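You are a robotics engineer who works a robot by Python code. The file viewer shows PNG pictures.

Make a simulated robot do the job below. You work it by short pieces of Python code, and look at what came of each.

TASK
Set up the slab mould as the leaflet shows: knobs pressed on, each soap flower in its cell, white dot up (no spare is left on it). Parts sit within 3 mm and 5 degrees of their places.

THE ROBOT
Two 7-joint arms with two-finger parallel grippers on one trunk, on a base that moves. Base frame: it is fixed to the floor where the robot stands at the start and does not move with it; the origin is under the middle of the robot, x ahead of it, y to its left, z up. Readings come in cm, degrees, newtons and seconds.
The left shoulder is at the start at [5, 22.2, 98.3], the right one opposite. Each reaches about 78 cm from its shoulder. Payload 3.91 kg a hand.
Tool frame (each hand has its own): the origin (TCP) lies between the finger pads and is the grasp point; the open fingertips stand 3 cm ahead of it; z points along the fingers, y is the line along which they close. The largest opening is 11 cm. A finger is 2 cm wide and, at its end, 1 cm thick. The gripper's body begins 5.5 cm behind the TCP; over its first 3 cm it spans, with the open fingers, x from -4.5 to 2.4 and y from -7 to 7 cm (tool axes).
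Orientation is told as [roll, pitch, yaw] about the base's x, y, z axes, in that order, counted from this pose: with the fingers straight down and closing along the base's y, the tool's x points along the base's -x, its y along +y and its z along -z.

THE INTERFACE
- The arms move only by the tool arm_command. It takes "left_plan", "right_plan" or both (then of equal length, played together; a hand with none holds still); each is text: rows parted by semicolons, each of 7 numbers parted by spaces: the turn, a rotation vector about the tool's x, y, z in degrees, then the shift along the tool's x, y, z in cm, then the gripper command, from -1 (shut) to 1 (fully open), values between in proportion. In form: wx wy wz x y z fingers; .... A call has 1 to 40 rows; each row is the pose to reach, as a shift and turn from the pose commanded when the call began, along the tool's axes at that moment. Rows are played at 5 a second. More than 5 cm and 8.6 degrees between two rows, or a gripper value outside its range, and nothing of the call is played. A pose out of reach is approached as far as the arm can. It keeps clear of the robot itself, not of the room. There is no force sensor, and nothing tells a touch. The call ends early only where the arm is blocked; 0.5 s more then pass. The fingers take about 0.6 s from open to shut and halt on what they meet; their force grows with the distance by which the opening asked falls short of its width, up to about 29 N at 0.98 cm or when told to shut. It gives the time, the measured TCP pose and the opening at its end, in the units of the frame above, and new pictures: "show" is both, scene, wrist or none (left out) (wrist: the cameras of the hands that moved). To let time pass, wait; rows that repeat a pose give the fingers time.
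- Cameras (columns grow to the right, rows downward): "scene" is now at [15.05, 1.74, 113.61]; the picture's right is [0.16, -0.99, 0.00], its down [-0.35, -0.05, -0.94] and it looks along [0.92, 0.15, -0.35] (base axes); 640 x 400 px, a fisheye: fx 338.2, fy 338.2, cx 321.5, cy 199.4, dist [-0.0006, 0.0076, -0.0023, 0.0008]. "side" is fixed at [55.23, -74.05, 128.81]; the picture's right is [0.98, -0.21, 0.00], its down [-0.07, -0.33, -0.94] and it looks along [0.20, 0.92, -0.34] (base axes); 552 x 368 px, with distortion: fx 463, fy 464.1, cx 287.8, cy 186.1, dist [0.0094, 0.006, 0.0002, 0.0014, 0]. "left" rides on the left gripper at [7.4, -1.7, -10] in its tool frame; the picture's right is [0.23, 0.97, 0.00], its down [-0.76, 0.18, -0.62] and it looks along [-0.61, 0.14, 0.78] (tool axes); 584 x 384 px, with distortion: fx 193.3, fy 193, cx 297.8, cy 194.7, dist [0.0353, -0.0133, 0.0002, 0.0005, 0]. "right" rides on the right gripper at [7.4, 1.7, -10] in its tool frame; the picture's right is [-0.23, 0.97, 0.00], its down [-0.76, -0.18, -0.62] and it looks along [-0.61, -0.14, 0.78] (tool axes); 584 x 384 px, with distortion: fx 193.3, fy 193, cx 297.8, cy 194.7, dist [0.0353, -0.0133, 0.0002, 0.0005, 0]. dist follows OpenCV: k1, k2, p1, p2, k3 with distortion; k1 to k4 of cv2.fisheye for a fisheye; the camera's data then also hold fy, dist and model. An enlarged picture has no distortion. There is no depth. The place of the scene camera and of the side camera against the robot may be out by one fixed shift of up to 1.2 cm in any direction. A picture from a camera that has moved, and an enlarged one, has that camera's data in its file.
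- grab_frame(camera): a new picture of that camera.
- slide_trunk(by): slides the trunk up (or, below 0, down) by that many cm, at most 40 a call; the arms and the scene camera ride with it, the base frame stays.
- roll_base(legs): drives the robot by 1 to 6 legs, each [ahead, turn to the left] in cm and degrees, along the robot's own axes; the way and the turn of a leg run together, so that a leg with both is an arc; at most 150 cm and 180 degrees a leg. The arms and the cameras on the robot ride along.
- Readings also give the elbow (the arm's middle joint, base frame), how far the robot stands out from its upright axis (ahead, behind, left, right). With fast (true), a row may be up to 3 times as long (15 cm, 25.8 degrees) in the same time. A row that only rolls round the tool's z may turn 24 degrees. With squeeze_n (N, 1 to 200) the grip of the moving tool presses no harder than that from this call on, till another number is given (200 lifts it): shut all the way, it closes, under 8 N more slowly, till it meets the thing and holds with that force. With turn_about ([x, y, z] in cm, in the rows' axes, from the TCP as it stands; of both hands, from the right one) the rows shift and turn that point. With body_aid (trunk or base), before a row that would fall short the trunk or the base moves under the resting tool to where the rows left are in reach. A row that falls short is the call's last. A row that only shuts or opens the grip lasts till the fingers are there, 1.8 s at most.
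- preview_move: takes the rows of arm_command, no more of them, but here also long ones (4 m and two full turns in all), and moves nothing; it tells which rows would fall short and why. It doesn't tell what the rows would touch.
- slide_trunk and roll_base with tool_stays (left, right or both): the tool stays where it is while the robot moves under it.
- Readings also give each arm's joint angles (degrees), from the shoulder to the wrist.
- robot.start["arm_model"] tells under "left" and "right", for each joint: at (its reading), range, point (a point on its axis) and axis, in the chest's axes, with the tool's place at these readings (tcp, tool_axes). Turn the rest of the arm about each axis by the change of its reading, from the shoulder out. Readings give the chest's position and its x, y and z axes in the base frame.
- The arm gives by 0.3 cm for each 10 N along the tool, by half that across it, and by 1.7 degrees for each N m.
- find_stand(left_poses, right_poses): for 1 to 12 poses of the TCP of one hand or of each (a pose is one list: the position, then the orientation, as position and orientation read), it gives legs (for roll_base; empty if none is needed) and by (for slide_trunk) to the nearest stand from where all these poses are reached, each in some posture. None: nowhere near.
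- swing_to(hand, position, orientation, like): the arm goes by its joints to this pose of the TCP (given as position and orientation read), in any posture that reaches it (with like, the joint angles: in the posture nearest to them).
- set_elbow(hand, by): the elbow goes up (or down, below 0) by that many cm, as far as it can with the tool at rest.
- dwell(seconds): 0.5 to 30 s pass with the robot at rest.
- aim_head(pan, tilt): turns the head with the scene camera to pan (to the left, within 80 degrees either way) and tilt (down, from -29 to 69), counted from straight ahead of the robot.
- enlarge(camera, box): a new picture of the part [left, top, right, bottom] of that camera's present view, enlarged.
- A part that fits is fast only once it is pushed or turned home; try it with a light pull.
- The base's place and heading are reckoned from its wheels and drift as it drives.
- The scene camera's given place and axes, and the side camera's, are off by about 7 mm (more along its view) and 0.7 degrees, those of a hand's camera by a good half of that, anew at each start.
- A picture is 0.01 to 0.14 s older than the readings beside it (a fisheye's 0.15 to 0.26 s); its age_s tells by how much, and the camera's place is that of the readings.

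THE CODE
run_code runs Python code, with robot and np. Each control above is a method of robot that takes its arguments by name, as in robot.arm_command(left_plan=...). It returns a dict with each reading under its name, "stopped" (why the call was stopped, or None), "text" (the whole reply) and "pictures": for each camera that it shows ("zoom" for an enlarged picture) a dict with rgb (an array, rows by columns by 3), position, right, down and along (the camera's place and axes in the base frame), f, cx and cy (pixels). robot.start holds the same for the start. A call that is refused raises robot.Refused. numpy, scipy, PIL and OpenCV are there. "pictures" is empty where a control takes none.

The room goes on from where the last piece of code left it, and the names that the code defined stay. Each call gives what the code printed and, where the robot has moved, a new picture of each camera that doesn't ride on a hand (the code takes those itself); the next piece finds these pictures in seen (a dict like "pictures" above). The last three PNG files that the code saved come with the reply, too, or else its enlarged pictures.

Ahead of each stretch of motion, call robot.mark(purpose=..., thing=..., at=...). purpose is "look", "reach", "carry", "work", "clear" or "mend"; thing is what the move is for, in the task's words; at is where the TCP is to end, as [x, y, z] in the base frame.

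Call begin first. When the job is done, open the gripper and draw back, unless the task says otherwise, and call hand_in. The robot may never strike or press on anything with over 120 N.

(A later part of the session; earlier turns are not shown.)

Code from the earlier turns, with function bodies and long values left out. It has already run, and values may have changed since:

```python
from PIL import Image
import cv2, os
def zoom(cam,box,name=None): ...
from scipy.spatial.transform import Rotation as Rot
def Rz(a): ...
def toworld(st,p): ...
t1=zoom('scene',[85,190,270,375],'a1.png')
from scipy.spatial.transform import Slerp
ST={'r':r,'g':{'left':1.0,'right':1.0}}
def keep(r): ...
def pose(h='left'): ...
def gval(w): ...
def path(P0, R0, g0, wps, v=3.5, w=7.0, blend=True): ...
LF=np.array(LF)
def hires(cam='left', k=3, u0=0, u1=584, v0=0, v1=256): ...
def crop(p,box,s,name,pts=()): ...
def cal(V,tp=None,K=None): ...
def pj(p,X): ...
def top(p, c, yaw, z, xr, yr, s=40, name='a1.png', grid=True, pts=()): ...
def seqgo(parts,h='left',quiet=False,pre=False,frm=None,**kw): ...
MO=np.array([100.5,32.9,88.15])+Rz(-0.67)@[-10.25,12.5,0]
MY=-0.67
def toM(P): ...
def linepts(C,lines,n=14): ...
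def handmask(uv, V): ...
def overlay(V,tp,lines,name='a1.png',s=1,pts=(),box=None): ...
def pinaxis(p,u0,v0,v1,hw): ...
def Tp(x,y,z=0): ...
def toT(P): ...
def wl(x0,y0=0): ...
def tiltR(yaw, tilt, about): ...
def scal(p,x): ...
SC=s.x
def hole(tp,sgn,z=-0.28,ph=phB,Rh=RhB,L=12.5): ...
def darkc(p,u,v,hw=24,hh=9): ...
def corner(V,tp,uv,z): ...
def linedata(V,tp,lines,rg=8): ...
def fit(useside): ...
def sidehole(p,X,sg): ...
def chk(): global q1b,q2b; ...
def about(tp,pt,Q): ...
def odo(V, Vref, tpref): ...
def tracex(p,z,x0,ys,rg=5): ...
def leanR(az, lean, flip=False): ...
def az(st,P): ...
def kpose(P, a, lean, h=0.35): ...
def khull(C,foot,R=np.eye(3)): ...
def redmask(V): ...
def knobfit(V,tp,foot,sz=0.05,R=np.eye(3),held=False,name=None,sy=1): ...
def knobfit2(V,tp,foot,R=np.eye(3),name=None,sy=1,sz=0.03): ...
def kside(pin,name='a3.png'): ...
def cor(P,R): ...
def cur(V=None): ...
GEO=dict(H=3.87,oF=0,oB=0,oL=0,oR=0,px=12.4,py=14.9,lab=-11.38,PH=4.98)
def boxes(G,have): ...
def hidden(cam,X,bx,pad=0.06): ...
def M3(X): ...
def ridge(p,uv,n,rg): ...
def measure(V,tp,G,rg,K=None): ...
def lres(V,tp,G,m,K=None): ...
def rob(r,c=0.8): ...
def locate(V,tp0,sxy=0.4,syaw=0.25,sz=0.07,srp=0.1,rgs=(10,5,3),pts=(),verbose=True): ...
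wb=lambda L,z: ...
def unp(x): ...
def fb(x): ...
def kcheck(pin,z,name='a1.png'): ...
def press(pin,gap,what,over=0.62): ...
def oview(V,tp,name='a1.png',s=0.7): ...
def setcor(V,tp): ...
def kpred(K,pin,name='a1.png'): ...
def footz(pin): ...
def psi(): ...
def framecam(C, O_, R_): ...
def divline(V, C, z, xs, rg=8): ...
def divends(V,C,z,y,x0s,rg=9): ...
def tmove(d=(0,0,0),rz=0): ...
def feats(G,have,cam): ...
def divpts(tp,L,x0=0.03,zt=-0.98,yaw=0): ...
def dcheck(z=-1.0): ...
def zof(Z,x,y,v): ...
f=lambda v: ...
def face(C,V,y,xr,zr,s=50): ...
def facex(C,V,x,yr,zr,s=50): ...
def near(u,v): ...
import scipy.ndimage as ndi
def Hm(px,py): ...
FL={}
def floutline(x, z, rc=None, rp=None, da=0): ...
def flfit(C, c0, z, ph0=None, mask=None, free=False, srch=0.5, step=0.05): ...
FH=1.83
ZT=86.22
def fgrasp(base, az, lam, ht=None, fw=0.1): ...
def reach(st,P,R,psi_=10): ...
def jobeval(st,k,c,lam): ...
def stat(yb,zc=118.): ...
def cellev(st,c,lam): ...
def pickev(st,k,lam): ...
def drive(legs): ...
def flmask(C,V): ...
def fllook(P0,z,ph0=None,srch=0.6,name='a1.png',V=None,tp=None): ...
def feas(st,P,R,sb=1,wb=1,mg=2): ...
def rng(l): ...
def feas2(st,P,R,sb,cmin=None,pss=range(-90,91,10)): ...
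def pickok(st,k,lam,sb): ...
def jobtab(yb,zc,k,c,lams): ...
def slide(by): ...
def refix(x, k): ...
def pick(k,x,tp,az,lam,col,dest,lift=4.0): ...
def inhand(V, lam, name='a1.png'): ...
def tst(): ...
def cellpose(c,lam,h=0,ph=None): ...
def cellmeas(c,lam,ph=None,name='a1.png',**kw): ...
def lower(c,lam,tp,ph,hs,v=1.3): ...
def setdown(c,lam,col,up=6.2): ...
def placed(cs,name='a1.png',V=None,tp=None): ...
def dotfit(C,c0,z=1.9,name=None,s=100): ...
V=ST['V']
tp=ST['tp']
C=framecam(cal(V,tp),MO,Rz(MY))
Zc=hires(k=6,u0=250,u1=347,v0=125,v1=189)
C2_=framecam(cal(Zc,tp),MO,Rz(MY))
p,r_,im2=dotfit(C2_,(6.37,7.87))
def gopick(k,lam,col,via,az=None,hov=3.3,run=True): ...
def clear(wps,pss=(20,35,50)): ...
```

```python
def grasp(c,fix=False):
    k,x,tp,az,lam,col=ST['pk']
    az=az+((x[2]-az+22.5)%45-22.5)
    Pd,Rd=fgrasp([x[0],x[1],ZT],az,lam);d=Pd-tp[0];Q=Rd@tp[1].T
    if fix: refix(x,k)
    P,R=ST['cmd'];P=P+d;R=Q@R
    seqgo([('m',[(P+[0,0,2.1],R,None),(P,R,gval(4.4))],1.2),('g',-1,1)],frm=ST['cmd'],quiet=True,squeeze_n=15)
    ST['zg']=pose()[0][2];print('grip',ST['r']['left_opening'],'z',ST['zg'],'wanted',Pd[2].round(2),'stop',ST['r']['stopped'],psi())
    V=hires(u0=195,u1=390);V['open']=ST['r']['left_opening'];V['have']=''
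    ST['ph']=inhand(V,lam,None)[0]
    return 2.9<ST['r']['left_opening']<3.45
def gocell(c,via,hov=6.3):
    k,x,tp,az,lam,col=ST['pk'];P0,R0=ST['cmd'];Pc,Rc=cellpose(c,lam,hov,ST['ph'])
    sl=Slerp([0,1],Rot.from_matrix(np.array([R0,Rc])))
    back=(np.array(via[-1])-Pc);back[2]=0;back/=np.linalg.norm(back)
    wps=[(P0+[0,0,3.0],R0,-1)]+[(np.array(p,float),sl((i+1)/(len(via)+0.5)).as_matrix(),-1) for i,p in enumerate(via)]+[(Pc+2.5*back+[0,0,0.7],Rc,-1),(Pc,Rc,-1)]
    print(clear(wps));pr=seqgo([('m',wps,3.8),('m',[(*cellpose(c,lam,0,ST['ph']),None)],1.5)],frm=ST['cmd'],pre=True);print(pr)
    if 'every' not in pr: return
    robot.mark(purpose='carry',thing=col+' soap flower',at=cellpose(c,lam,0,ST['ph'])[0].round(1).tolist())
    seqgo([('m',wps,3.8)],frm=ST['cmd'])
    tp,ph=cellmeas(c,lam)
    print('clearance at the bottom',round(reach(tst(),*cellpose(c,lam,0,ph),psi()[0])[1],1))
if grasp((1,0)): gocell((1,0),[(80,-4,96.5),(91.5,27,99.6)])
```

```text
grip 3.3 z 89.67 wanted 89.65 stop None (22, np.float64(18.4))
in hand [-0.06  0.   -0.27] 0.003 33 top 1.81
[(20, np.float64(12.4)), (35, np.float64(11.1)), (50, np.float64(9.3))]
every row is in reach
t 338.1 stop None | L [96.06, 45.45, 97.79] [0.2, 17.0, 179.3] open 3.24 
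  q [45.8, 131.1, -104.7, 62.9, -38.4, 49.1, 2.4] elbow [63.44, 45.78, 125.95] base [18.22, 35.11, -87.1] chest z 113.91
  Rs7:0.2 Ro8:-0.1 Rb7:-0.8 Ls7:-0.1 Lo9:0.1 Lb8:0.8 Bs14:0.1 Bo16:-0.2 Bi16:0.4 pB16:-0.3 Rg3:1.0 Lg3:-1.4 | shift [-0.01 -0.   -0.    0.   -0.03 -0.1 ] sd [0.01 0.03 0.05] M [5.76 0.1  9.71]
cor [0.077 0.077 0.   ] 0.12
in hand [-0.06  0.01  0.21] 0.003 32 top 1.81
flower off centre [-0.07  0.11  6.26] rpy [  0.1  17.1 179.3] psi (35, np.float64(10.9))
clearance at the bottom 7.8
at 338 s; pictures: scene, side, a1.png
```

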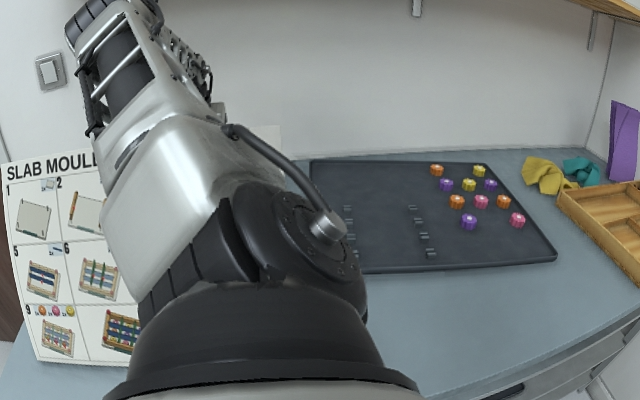

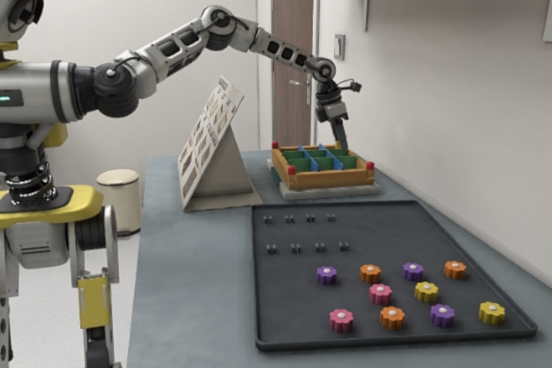

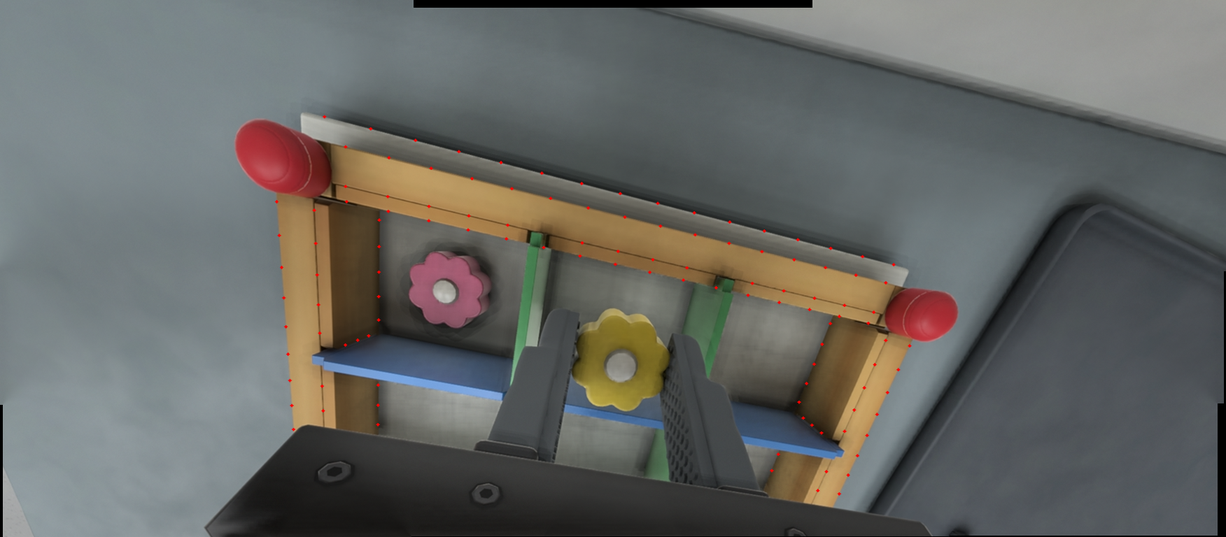

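```python
def place(c,up=6.4,tol=0.17):
    k,x,_,az,lam,col=ST['pk']
    lower(c,lam,ST['tp'],ST['ph'],(5.6,-0.08),1.2)
    tp,ph=cellmeas(c,lam,name=None)
    off=toM(tp[0]+tp[1]@ph)-[6.37*c[0],7.87*c[1],0]
    if np.linalg.norm(off[:2])>tol or abs(off[2])>0.25: print('NOT released');return False
    release(up);return True
def release(up=6.4):
    col=ST['pk'][5];P,R=ST['cmd']
    robot.mark(purpose='clear',thing=col+' soap flower',at=(P+[0,0,up]).round(1).tolist())
    seqgo([('g',gval(3.75),2),('m',[(P+[0,0,up],R,None)],2.0)],frm=ST['cmd'])
DONE=[(1,1)]
def placed(cs,name='a1.png',V=None,tp=None):
    if V is None:
        V=hires();V.update(have='RLBF1234',box=None,open=ST['r']['left_opening'])
        tp=locate(V,cur(V));setcor(V,tp);ST['V']=V;ST['tp']=tp;ST['cmd']=tp
    C=framecam(cal(V,tp),MO,Rz(MY));cam=C['position'];B=boxes(dict(GEO,_cam=cam),'RLBF1234');U=[]
    fm=flmask(C,V);mk=lambda X,b:fm(X,b)&~hidden(cam,X,B)
    for c in cs:
        c0=np.array([6.37*c[0],7.87*c[1],0]);X,b=floutline([c0[0],c0[1],0],FH);n0=mk(X,b).sum()
        if n0<14: print(c,'hidden');continue
        x,e,n=flfit(C,c0,FH,0,mk,srch=0.4)
        a=np.arange(8)*np.pi/4;dv=mk(np.c_[c0[0]+1.0*np.cos(a),c0[1]+1.0*np.sin(a),0*a+1.9],a).all()
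        dd=dotfit(C,c0) if dv else None
        print(c,'off',(x[:2]-c0[:2]).round(2),'turn',x[2].round(1),'res',round(e,3),n,'| dot',None if dd is None else ((dd[0]-c0[:2]).round(2),round(dd[1],2)))
        X,b=floutline(x,FH);U.append(pj(C,X[mk(X,b)]))
    if name:
        im=V['rgb'].copy()
        for u,v in np.concatenate(U) if U else []: cv2.circle(im,(int(round(u*8)),int(round(v*8))),8,(0,255,255),-1,cv2.LINE_AA,3)
        Image.fromarray(im[:,300:1500]).save(name)
if place((1,0)): DONE.append((1,0));placed(DONE)
```

```text
Rs5:0.1 Ro5:-0.1 Rb5:-1.5 Ls8:-0.2 Lo9:0.3 Lb5:1.3 Bs16:0.1 Bo16:-0.2 Bi16:0.7 pB16:-0.6 Rg3:1.5 Lg2:-2.1 | shift [ 0.02 -0.    0.07  0.02 -0.05  0.09] sd [0.   0.02 0.03] M [ 5.99 -0.06  3.5 ]
cor [0.098 0.077 0.   ] 0.21
in hand [-0.06  0.02  0.01] 0.004 32 top 1.81
flower off centre [ 0.17 -0.04  0.06] rpy [ -0.   17.2 179.3] psi (31, np.float64(8.0))
NOT released
at 340 s; pictures: scene, side, 1166_zoom.png, 1167_zoom.png, 1168_zoom.png
```

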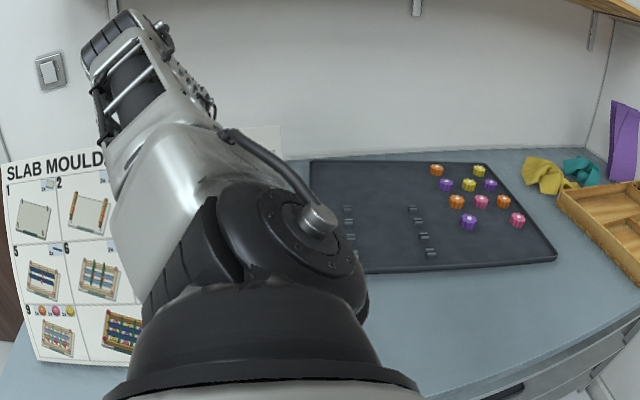

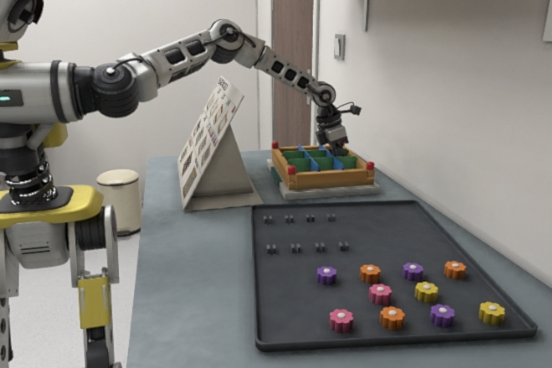

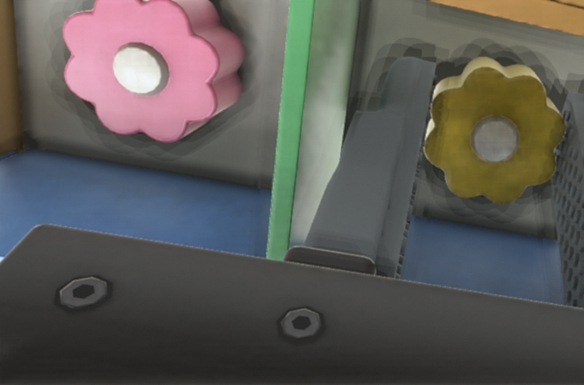

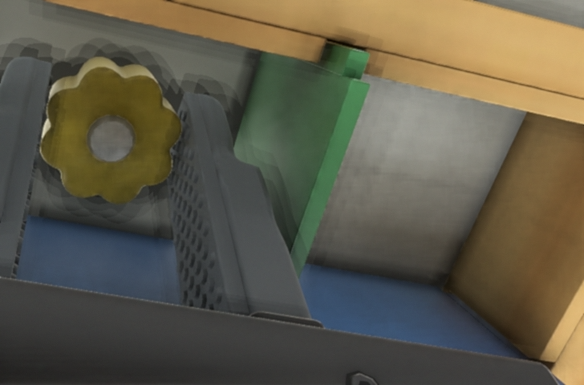

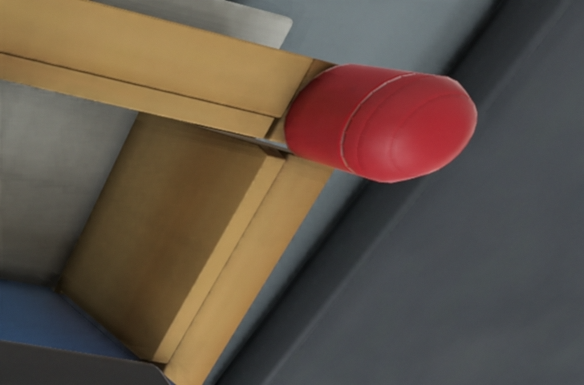

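```python
P,R=ST['cmd']
seqgo([('m',[(P+[-0.14,0,-0.02],R,-1)],0.3)],frm=ST['cmd'],quiet=True)
tp,ph=cellmeas((1,0),17,name=None)
release();DONE.append((1,0));placed(DONE)
for l in (8,11,14): gopick((1,1),l,'purple',[(92,30,98.3),(83,7,96.5)],run=False);print([(ps,round(reach(tst(),*cellpose((1,-1),l),ps)[1],1)) for ps in (20,35,45)])
```

```text
Rs5:0.1 Ro5:-0.1 Rb5:-1.5 Ls8:-0.2 Lo9:0.3 Lb4:1.4 Bs16:0.1 Bo16:-0.2 Bi16:0.7 pB16:-0.6 Rg3:1.5 Lg2:-2.2 | shift [-0.02 -0.04  0.07  0.02 -0.05  0.01] sd [0.   0.02 0.03] M [ 5.78 -0.1   3.46]
cor [0.078 0.04  0.   ] 0.22
in hand [-0.06  0.01 -0.15] 0.006 32 top 1.81
flower off centre [-0.04 -0.09  0.01] rpy [  0.   17.2 179.3] psi (31, np.float64(8.0))
t 343.1 stop None | L [95.9, 45.23, 97.93] [0.1, 17.1, 179.7] open 3.74 
  q [45.6, 131.4, -103.9, 63.6, -39.6, 49.1, 4.1] elbow [63.34, 45.72, 126.43] base [18.21, 35.11, -87.1] chest z 113.94
  Rs7:0.1 Ro8:-0.2 Rb6:-0.7 Ls7:-0.2 Lo9:0.2 Lb8:0.8 Bs14:0.1 Bo16:-0.2 Bi16:0.5 pB16:-0.3 Rg3:0.9 Lg3:-1.3 | shift [ 0.03  0.07  0.01  0.01 -0.03 -0.04] sd [0.01 0.03 0.05] M [ 5.7  -0.13  9.85]
cor [0.112 0.106 0.   ] 0.18
(1, 1) off [0.12 0.06] turn -0.2 res 0.007 56 | dot (array([0.11, 0.04]), np.float64(0.55))
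(1, 0) off [ 0.05 -0.  ] turn 0.5 res 0.015 47 | dot (array([-0.04, -0.02]), np.float64(0.55))
az -62.6 grasp psi 0..60 D 50.8
every row is in reach
[(20, np.float64(9.6)), (35, np.float64(8.3)), (45, np.float64(7.1))]
az -62.6 grasp psi 0..65 D 49.8
every row is in reach
[(20, np.float64(10.0)), (35, np.float64(8.7)), (45, np.float64(7.5))]
az -62.6 grasp psi 0..65 D 48.8
every row is in reach
[(20, np.float64(10.3)), (35, np.float64(9.0)), (45, np.float64(7.7))]
at 343 s; pictures: scene, side, a1.png
```

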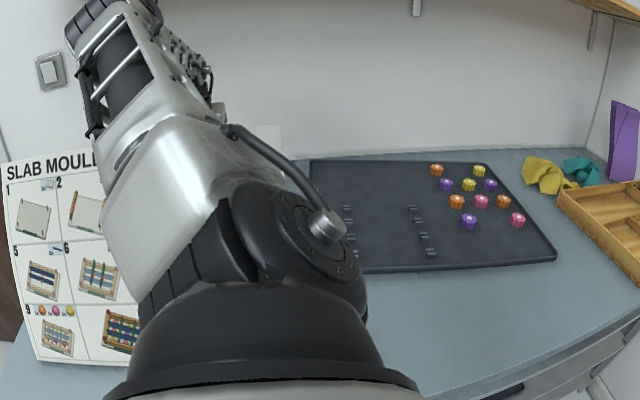

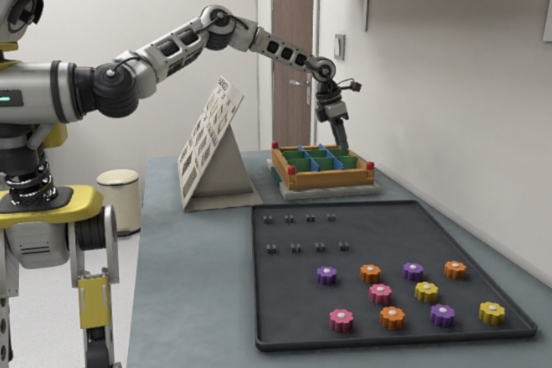

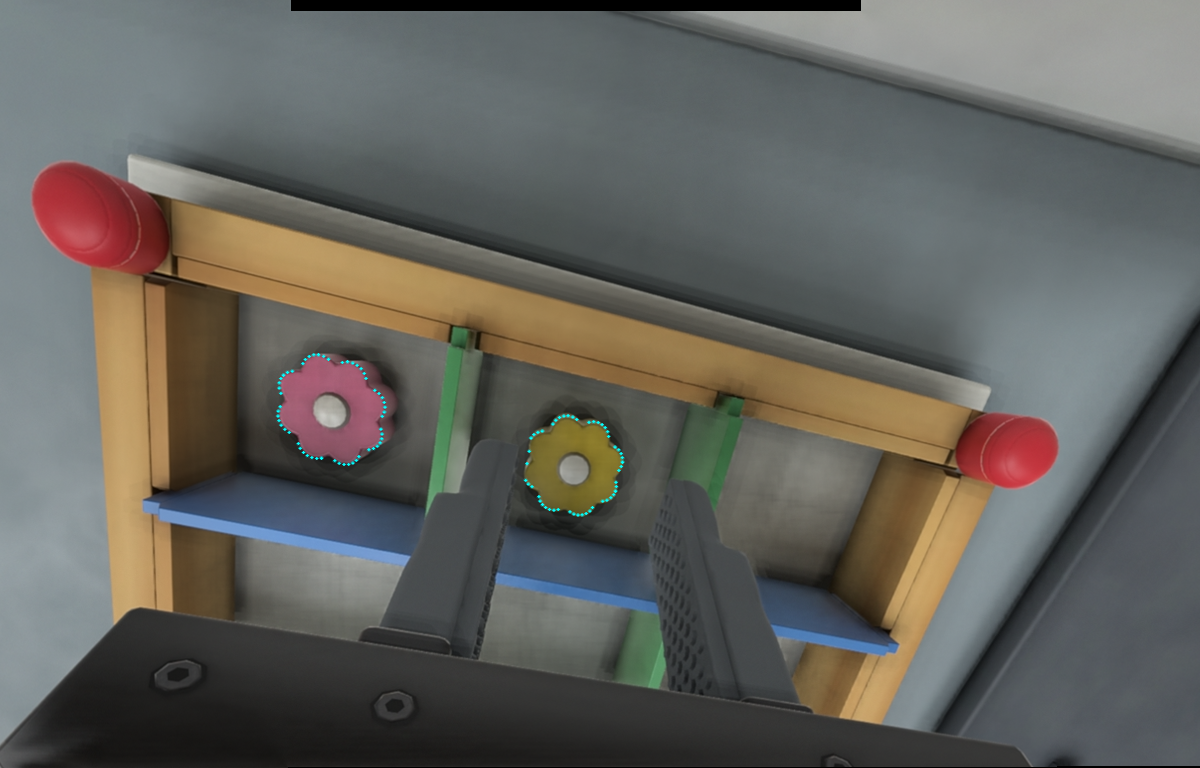

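```python
x=FL[(1,1)]['x'];f_=feas(tst(),*fgrasp([x[0],x[1],ZT],x[2],15));print(rng(f_))
az=x[2] if f_ and min(f_)<=15 and max(f_)>=40 else None
gopick((1,1),15,'purple',[(92,30,98.3),(83.5,8,96.3)],az=az)
```

```text
10..60
az -17.6 grasp psi 10..60 D 49.0
every row is in reach
t 346.8 stop None | L [76.37, -7.57, 92.78] [-0.1, 14.6, 162.3] open 4.77 
  q [-45.5, 136.2, -6.5, 75.6, -46.9, 44.0, 61.9] elbow [62.13, 15.95, 127.29] base [18.22, 35.12, -87.1] chest z 113.95
(24, np.float64(17.7))
[ 77.17  -8.08 -17.55] 0.009 54 expected [ 77.19  -7.76 -17.62] tool [76.65 -7.45 92.71] cmd [76.71 -7.61 92.95]
at 347 s; pictures: scene, side, a1.png
```

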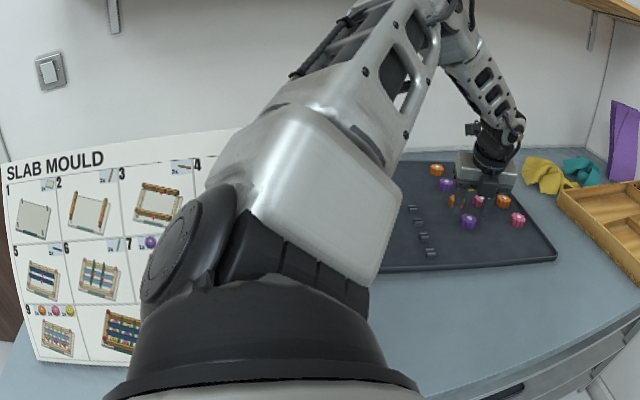

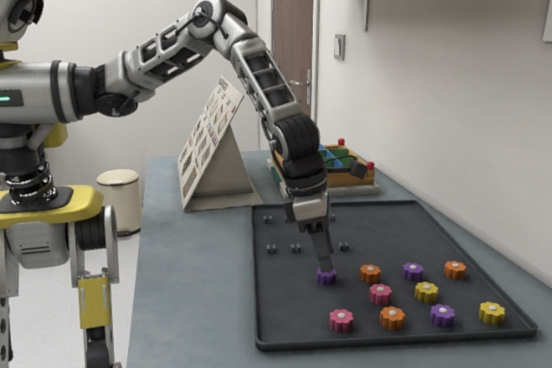

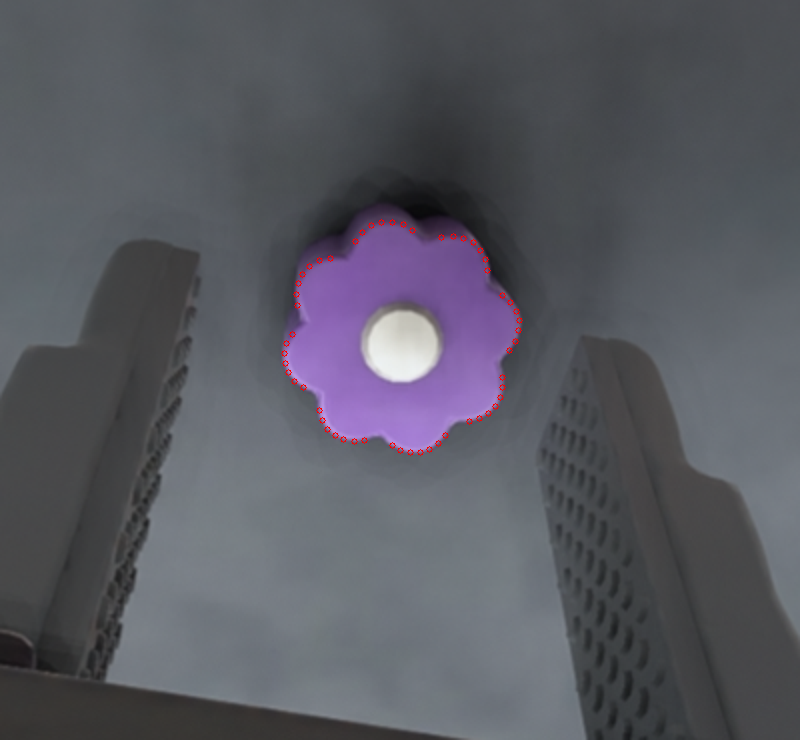

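```python
if grasp((1,-1)): gocell((1,-1),[(80.5,1,96.3),(91.5,24,99.4)])
```

```text
grip 3.27 z 89.89 wanted 89.65 stop None (26, np.float64(16.9))
in hand [-0.02 -0.01 -0.13] 0.005 30 top 1.59
[(20, np.float64(13.5)), (35, np.float64(12.3)), (50, np.float64(10.4))]
every row is in reach
t 352.9 stop None | L [96.0, 37.4, 98.06] [0.1, 14.9, 179.0] open 3.27 
  q [36.9, 127.7, -93.2, 67.1, -42.4, 50.6, 14.3] elbow [64.74, 42.79, 127.16] base [18.22, 35.11, -87.1] chest z 114.02
  Rs2:0.0 Ro3:-0.6 Rb4:-0.9 Ls12:-0.1 Lo15:0.2 Lb8:1.3 Bs15:0.1 Bo16:-0.4 Bi15:0.5 pB16:-0.4 Lg6:-0.8 | shift [-0.06  0.13  0.1   0.05 -0.06 -0.02] sd [0.01 0.03 0.04] M [ 5.77 -7.76  9.99]
cor [0.075 0.236 0.   ] 0.16
in hand [-0.03  0.01  0.28] 0.003 33 top 1.59
flower off centre [-0.12  0.11  6.32] rpy [  0.   14.9 179.1] psi (35, np.float64(12.2))
clearance at the bottom 9.1
at 353 s; pictures: scene, side, a1.png
```

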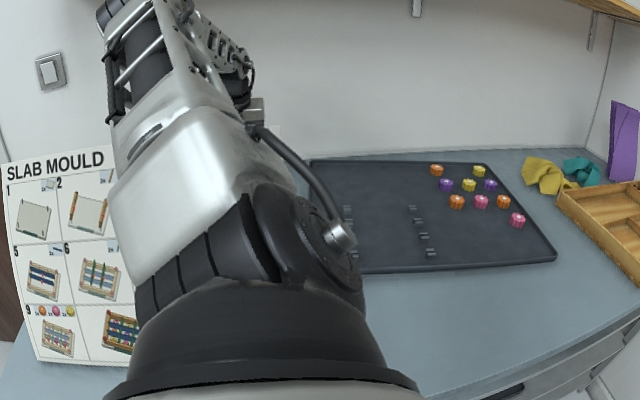

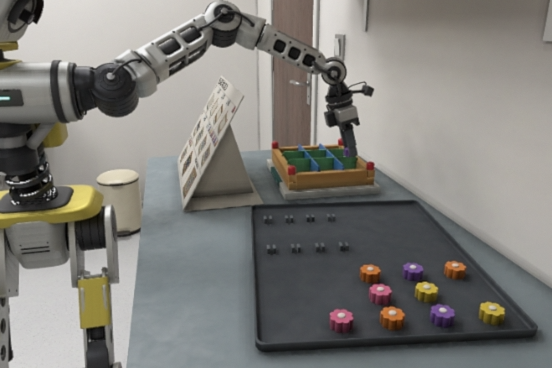

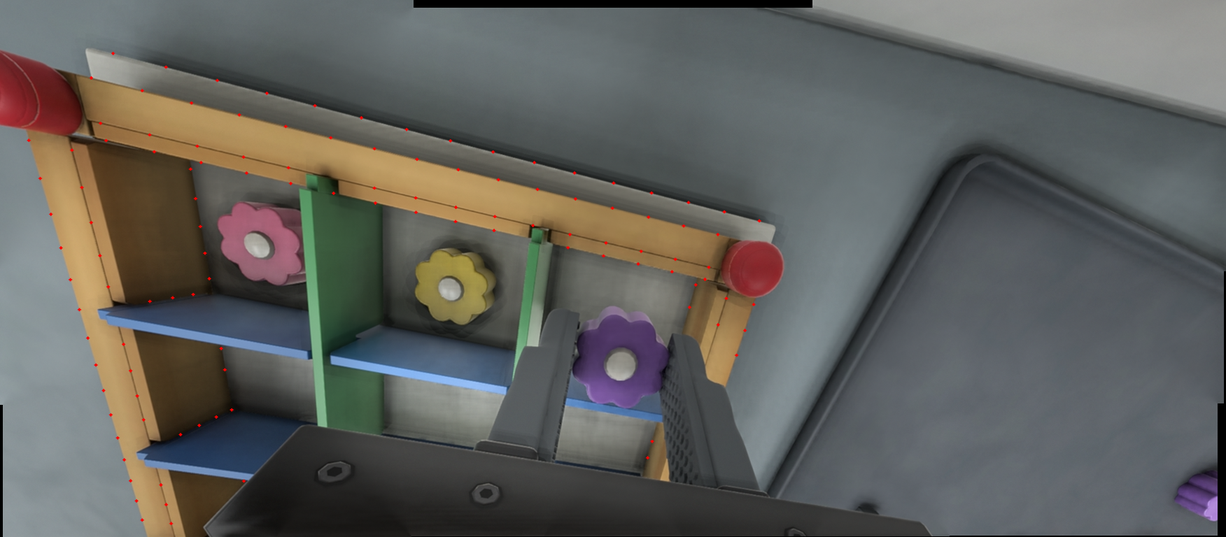

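```python
FF=np.array([-0.12,0.02,0])
def lower(c,lam,tp,ph,hs,v=1.3):
    ST['cmd']=tp
    seqgo([('m',[(P+FF,R,-1) for h in hs for P,R in [cellpose(c,lam,h,ph)]],v)],frm=ST['cmd'],quiet=True)
if place((1,-1)): DONE.append((1,-1));placed(DONE)
else: oview(ST['V'],ST['tp'],'a1.png')
for l in (14,17,20): gopick((2,1),l,'orange',[(92,25,98.3),(87,5,96.0)],run=False);print([(ps,round(reach(tst(),*cellpose((0,1),l),ps)[1],1)) for ps in (10,20,30,40)])
```

```text
Rs3:0.0 Ro3:-0.3 Rb2:-0.0 Lb3:1.2 Bs11:0.1 Bo12:-0.1 Bi11:0.5 pB13:-0.7 Lg2:1.0 | shift [-0.04 -0.02  0.12  0.04 -0.06  0.03] sd [0.01 0.02 0.05] M [ 5.86 -7.95  3.62]
cor [0.032 0.218 0.   ] 0.19
in hand [-0.03  0.01  0.29] 0.007 33 top 1.59
flower off centre [-0.03 -0.07 -0.05] rpy [  0.   14.9 179.1] psi (30, np.float64(9.5))
t 357.2 stop None | L [96.05, 37.39, 98.03] [0.0, 14.9, 179.0] open 3.77 
  q [37.3, 127.4, -93.0, 66.9, -43.3, 50.8, 14.9] elbow [64.89, 42.93, 127.09] base [18.22, 35.12, -87.1] chest z 114.0
  Rs2:0.0 Ro3:-0.4 Rb5:-0.8 Ls12:-0.1 Lo15:0.2 Lb8:1.3 Bs15:0.1 Bo16:-0.4 Bi15:0.4 pB16:-0.4 Lg6:-1.0 | shift [ 0.08 -0.06  0.04  0.01 -0.08 -0.02] sd [0.01 0.03 0.04] M [ 5.85 -7.93  9.9 ]
cor [0.112 0.16  0.   ] 0.17
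(1, 1) off [0.13 0.01] turn -0.3 res 0.006 51 | dot (array([0.11, 0.01]), np.float64(0.56))
(1, 0) off [-0.03 -0.07] turn 0.5 res 0.006 56 | dot (array([-0.04, -0.08]), np.float64(0.55))
(1, -1) off [ 0.02 -0.09] turn 0.3 res 0.009 56 | dot (array([ 0.  , -0.09]), np.float64(0.58))
az -50.5 grasp psi 5..35 D 54.6
every row is in reach
[(10, np.float64(8.9)), (20, np.float64(8.2)), (30, np.float64(7.3)), (40, np.float64(6.1))]
az -50.5 grasp psi -10..50 D 53.5
every row is in reach
[(10, np.float64(8.6)), (20, np.float64(7.9)), (30, np.float64(7.0)), (40, np.float64(5.8))]
az -50.5 grasp psi -10..55 D 52.5
every row is in reach
[(10, np.float64(8.2)), (20, np.float64(7.5)), (30, np.float64(6.5)), (40, np.float64(5.5))]
at 357 s; pictures: scene, side, a1.png
```

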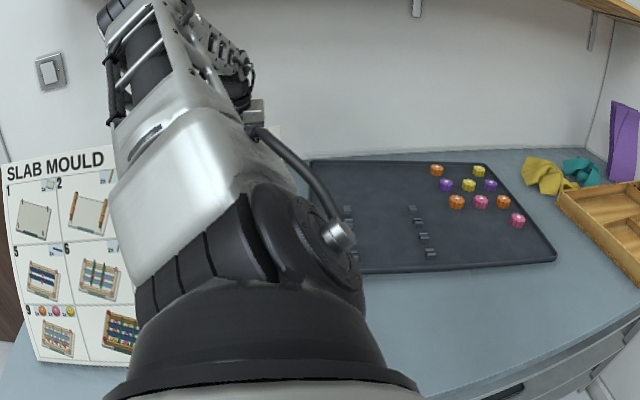

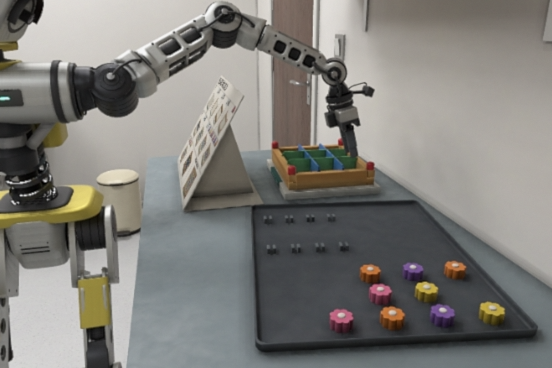

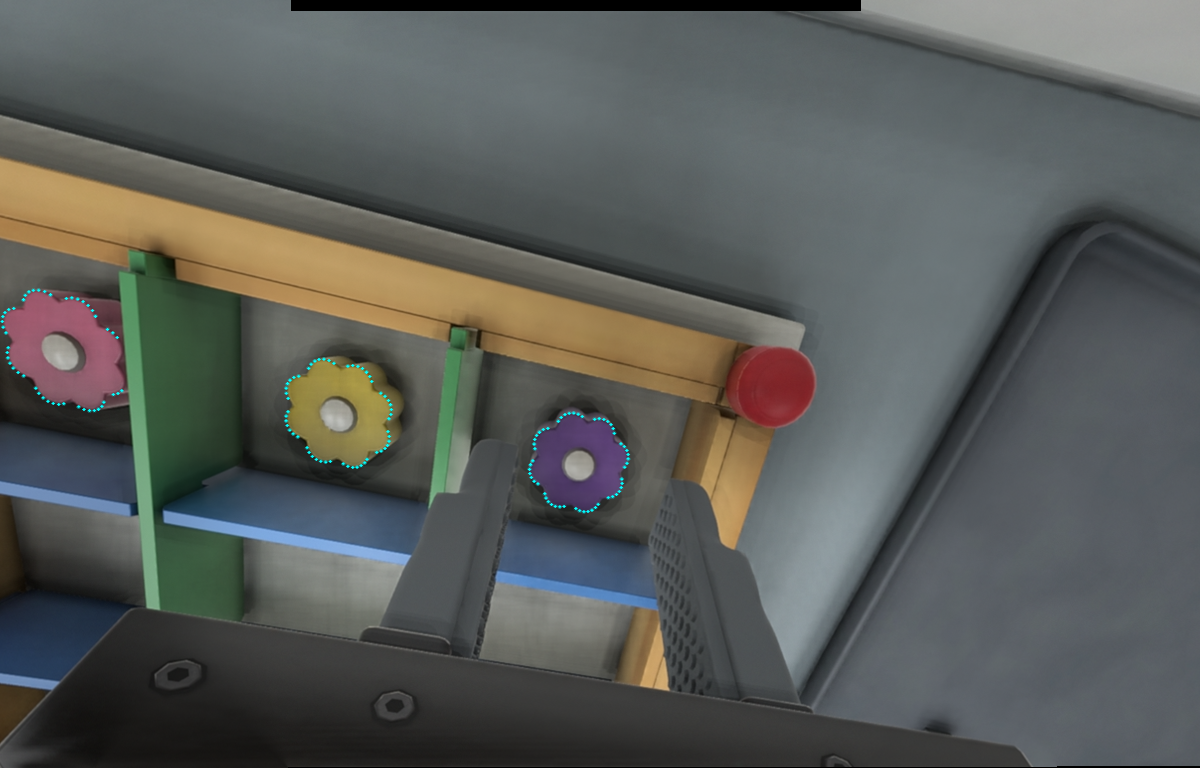

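```python
Z=scal(zoom('side',[140,0,320,120]),SC)
st=tst();S=toworld(st,[5,22.22,0]);P,R=cur();W=P-19*R[:,2];E=cor(np.array(ST['r']['left_elbow']),np.eye(3))[0]
t=np.linspace(0,1,8)[:,None]
pts=np.r_[S+(E-S)*t,E+(W-E)*t,LF[LF[:,2]>111][::4]]
print(LF.shape,LF[LF[:,2]>111][[0,-1]],psi(),E)
crop(Z,(0,0,552,368),2,'a1.png',pj(Z,pts))
```

```text
(308, 3) [[ 66.551  28.482 111.008]
 [ 66.4    70.    113.   ]] (36, np.float64(12.2)) [ 64.986  42.997 127.09 ]
at 357 s; pictures: a1.png
```

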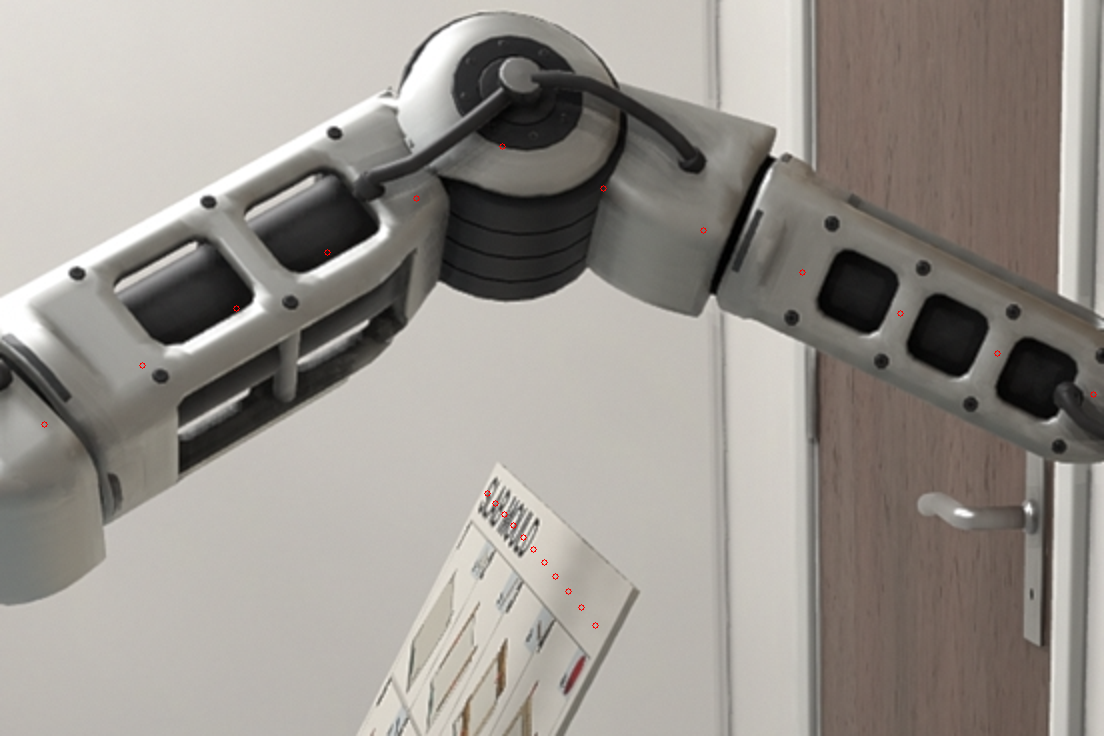

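```python
crop(Z,(0,0,552,368),2,'a1.png',pj(Z,LF[LF[:,2]>105]))
print(LF[LF[:,2]>110.5].round(1)[::3])
crop(t1,(130,10,640,120),2.2,'a2.png',pj(t1,LF[LF[:,2]>105]))
```

```text
[[ 66.6  28.5 111. ]
 [ 67.6  30.5 113. ]
 [ 66.4  34.4 111. ]
 [ 67.5  36.4 113. ]
 [ 66.2  40.3 111. ]
 [ 67.3  42.3 113. ]
 [ 66.   46.3 111. ]
 [ 67.1  48.3 113. ]
 [ 65.8  52.2 111. ]
 [ 66.9  54.2 113. ]
 [ 65.6  58.1 111. ]
 [ 66.7  60.1 113. ]
 [ 65.4  64.1 111. ]
 [ 66.5  66.  113. ]
 [ 65.3  70.  111. ]]
at 357 s; pictures: a1.png, a2.png
```

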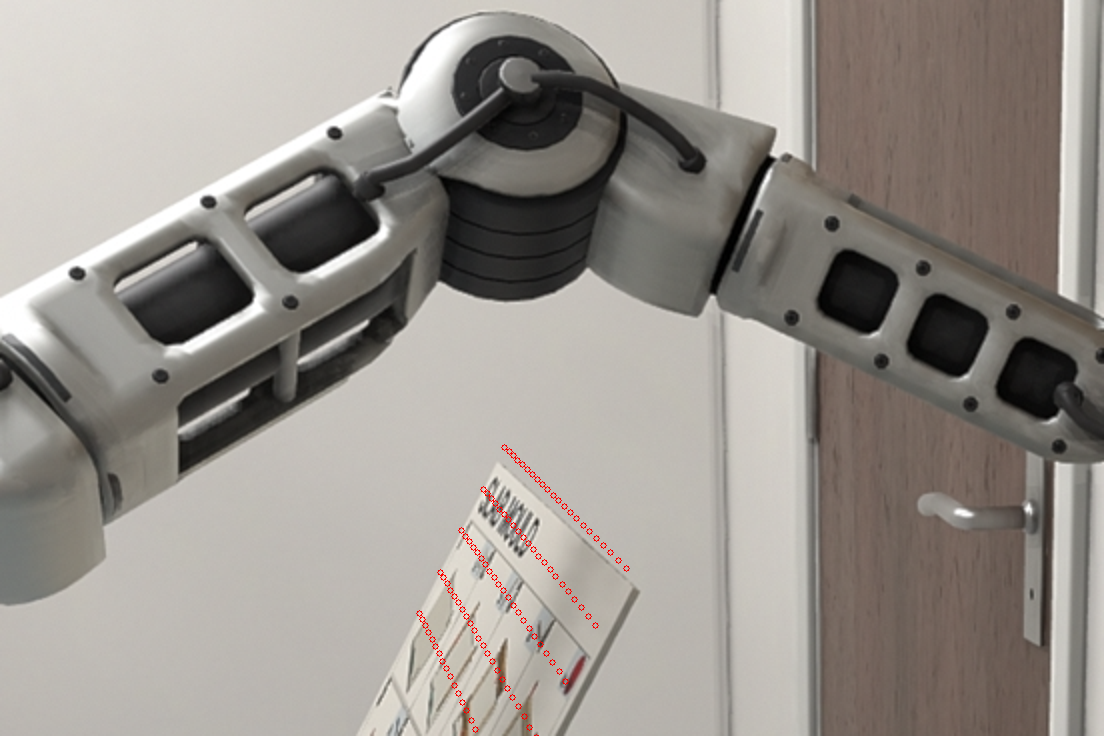

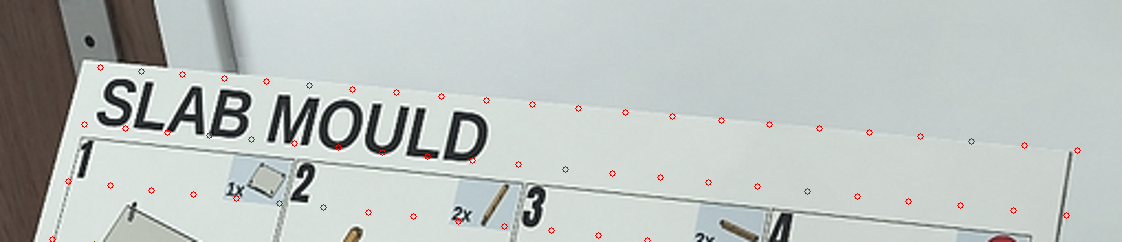

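```python
for k in FL: FL[k]['x'][:2]+=[-0.03,-0.34]
gopick((2,1),15,'orange',[(93,26,98.3),(87.5,5,96.0)])
```

```text
az -50.5 grasp psi 0..40 D 54.4
every row is in reach
t 360.8 stop None | L [84.19, -8.72, 93.04] [-0.1, 15.0, 129.8] open 4.8 
  q [-58.7, 119.6, 19.8, 52.1, -53.4, 54.4, 13.1] elbow [66.67, 18.35, 120.24] base [18.21, 35.11, -87.1] chest z 114.04
(46, np.float64(11.5))
[84.59 -8.92 -5.67] 0.011 56 expected [84.59 -8.97 -5.54] tool [84.51 -8.58 92.9 ] cmd [84.26 -8.58 92.95]
at 361 s; pictures: scene, side, a1.png
```

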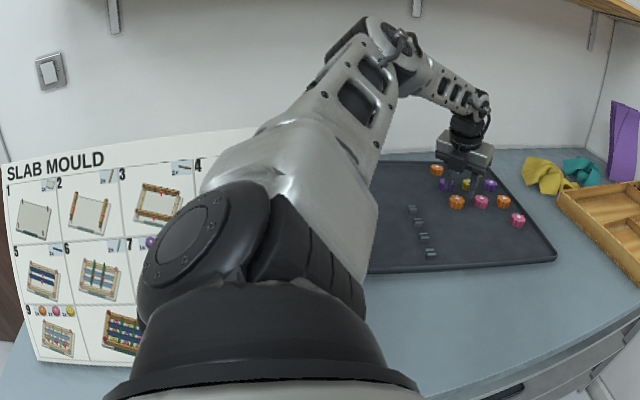

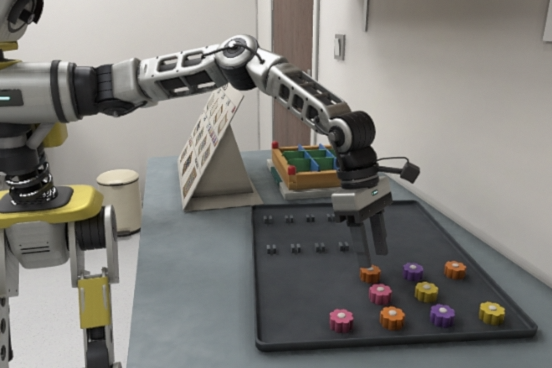

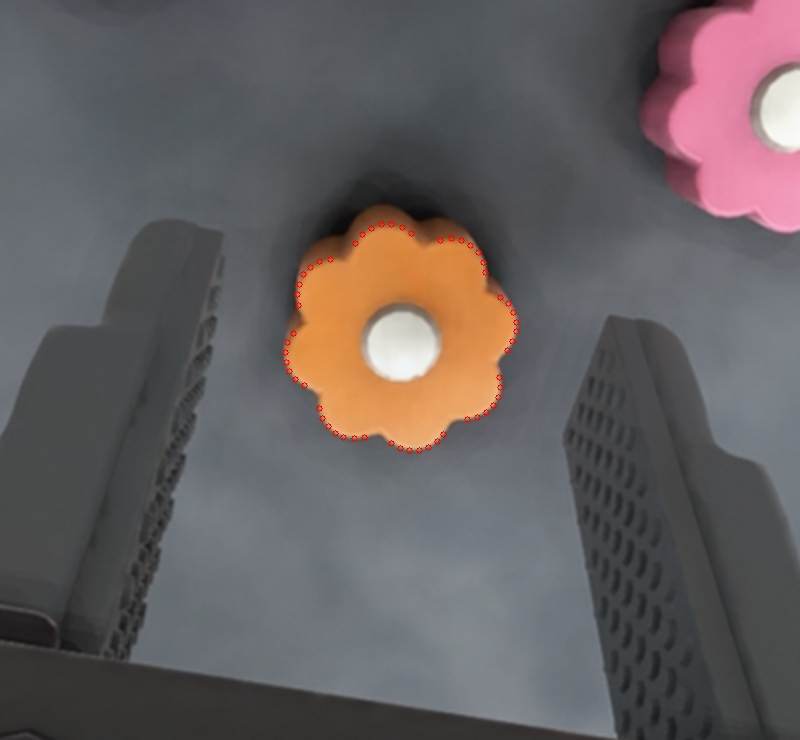

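```python
if grasp((0,1)):
    if psi()[0]>25:
        keep(robot.set_elbow(hand='left',by=3.0));print(psi(),pose()[0],ST['r']['left_opening'])
    if psi()[0]<30: gocell((0,1),[(86.5,2,96.6),(90.0,29,99.8)])
```

```text
grip 3.26 z 89.68 wanted 89.65 stop None (42, np.float64(11.3))
in hand [-0.07 -0.   -0.15] 0.006 32 top 1.8
(13, np.float64(15.6)) [83.99 -8.71 89.68] 3.26
[(20, np.float64(11.5)), (35, np.float64(10.3)), (50, np.float64(8.7))]
every row is in reach
t 368.4 stop None | L [89.91, 53.24, 97.89] [-0.2, 14.8, 179.3] open 3.26 
  q [38.6, 138.9, -119.2, 71.9, -15.1, 43.5, -18.4] elbow [60.76, 46.33, 130.12] base [18.22, 35.11, -87.1] chest z 114.12
  Rs12:-0.1 Ro14:0.1 Rb12:-1.1 Ls8:-0.0 Lo13:0.4 Bs14:0.1 Bo14:-0.2 Bb10:-0.5 pL13:-0.3 Rg3:0.5 Bg6:0.9 | shift [ 0.08 -0.07  0.1  -0.07 -0.01  0.02] sd [0.02 0.02 0.05] M [-0.41  7.84  9.79]
cor [0.143 0.068 0.   ] 0.19
in hand [-0.06  0.02  0.35] 0.002 33 top 1.8
flower off centre [ 0.03 -0.01  6.32] rpy [ -0.2  14.8 179.5] psi (17, np.float64(11.8))
clearance at the bottom 8.4
at 368 s; pictures: scene, side, a1.png
```

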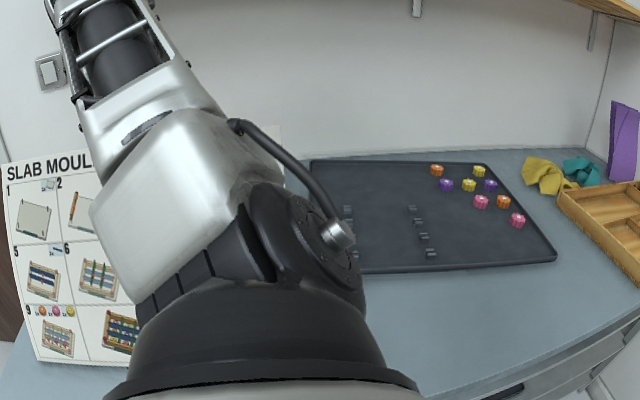

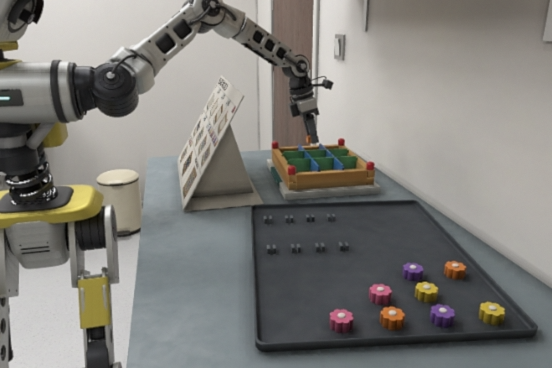

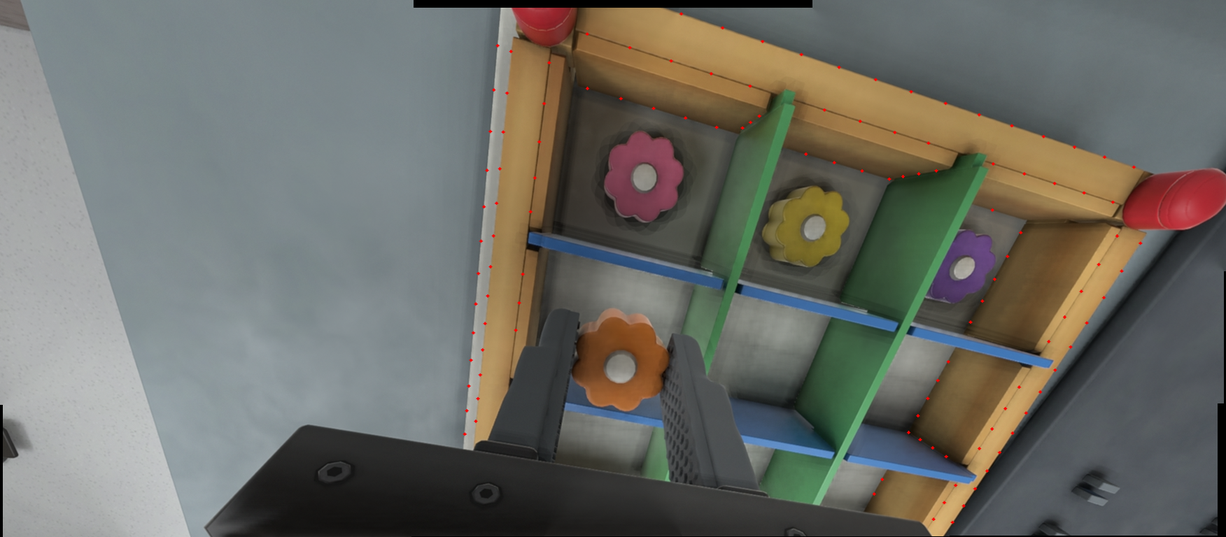

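```python
FF=np.array([-0.06,0.0,0])
if place((0,1),up=6.8): DONE.append((0,1));placed(DONE)
else: oview(ST['V'],ST['tp'],'a1.png')
print(tst())
```

```text
Rs4:-0.1 Ro4:0.2 Rb6:-1.7 Ls8:-0.2 Lo8:0.8 Bs4:0.3 Bo2:-0.2 Bb8:-0.9 Rg2:0.3 Bg6:1.0 | shift [-0.03 -0.01  0.04 -0.02  0.   -0.03] sd [0.02 0.01 0.08] M [-0.47  7.81  3.55]
cor [0.112 0.057 0.   ] 0.16
in hand [-0.06  0.02  0.27] 0.003 33 top 1.8
flower off centre [ 0.   -0.06  0.09] rpy [  0.3  15.4 179.6] psi (17, np.float64(8.2))
t 372.4 stop None | L [89.83, 53.09, 98.42] [0.3, 15.3, 179.1] open 3.78 
  q [38.6, 140.0, -118.7, 72.7, -15.0, 43.5, -18.9] elbow [60.19, 46.56, 130.11] base [18.22, 35.11, -87.1] chest z 114.12
  Rs12:0.0 Ro15:0.2 Rb13:-1.1 Ls7:-0.1 Lo12:0.2 Bs14:0.1 Bo14:-0.2 Bb11:-0.6 pL12:-0.1 Rg2:2.5 Bg4:0.7 | shift [-0.    0.03 -0.05  0.04 -0.03 -0.03] sd [0.02 0.02 0.05] M [-0.58  7.72 10.25]
cor [0.111 0.082 0.   ] 0.13
(1, 1) off [0.08 0.09] turn -0.4 res 0.012 53 | dot (array([0.09, 0.08]), np.float64(0.56))
(1, 0) off [-0.06  0.02] turn 0.6 res 0.006 54 | dot (array([-0.07, -0.  ]), np.float64(0.57))
(1, -1) off [-0.05  0.02] turn 0.8 res 0.011 41 | dot (array([-0.03, -0.02]), np.float64(0.6))
(0, 1) off [-0.   -0.09] turn 0.4 res 0.005 55 | dot (array([-0.03, -0.08]), np.float64(0.56))
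(np.float64(18.37093211010412), np.float64(35.032932876911445), -86.97266559148801, 114.12)
at 372 s; pictures: scene, side, a1.png
```

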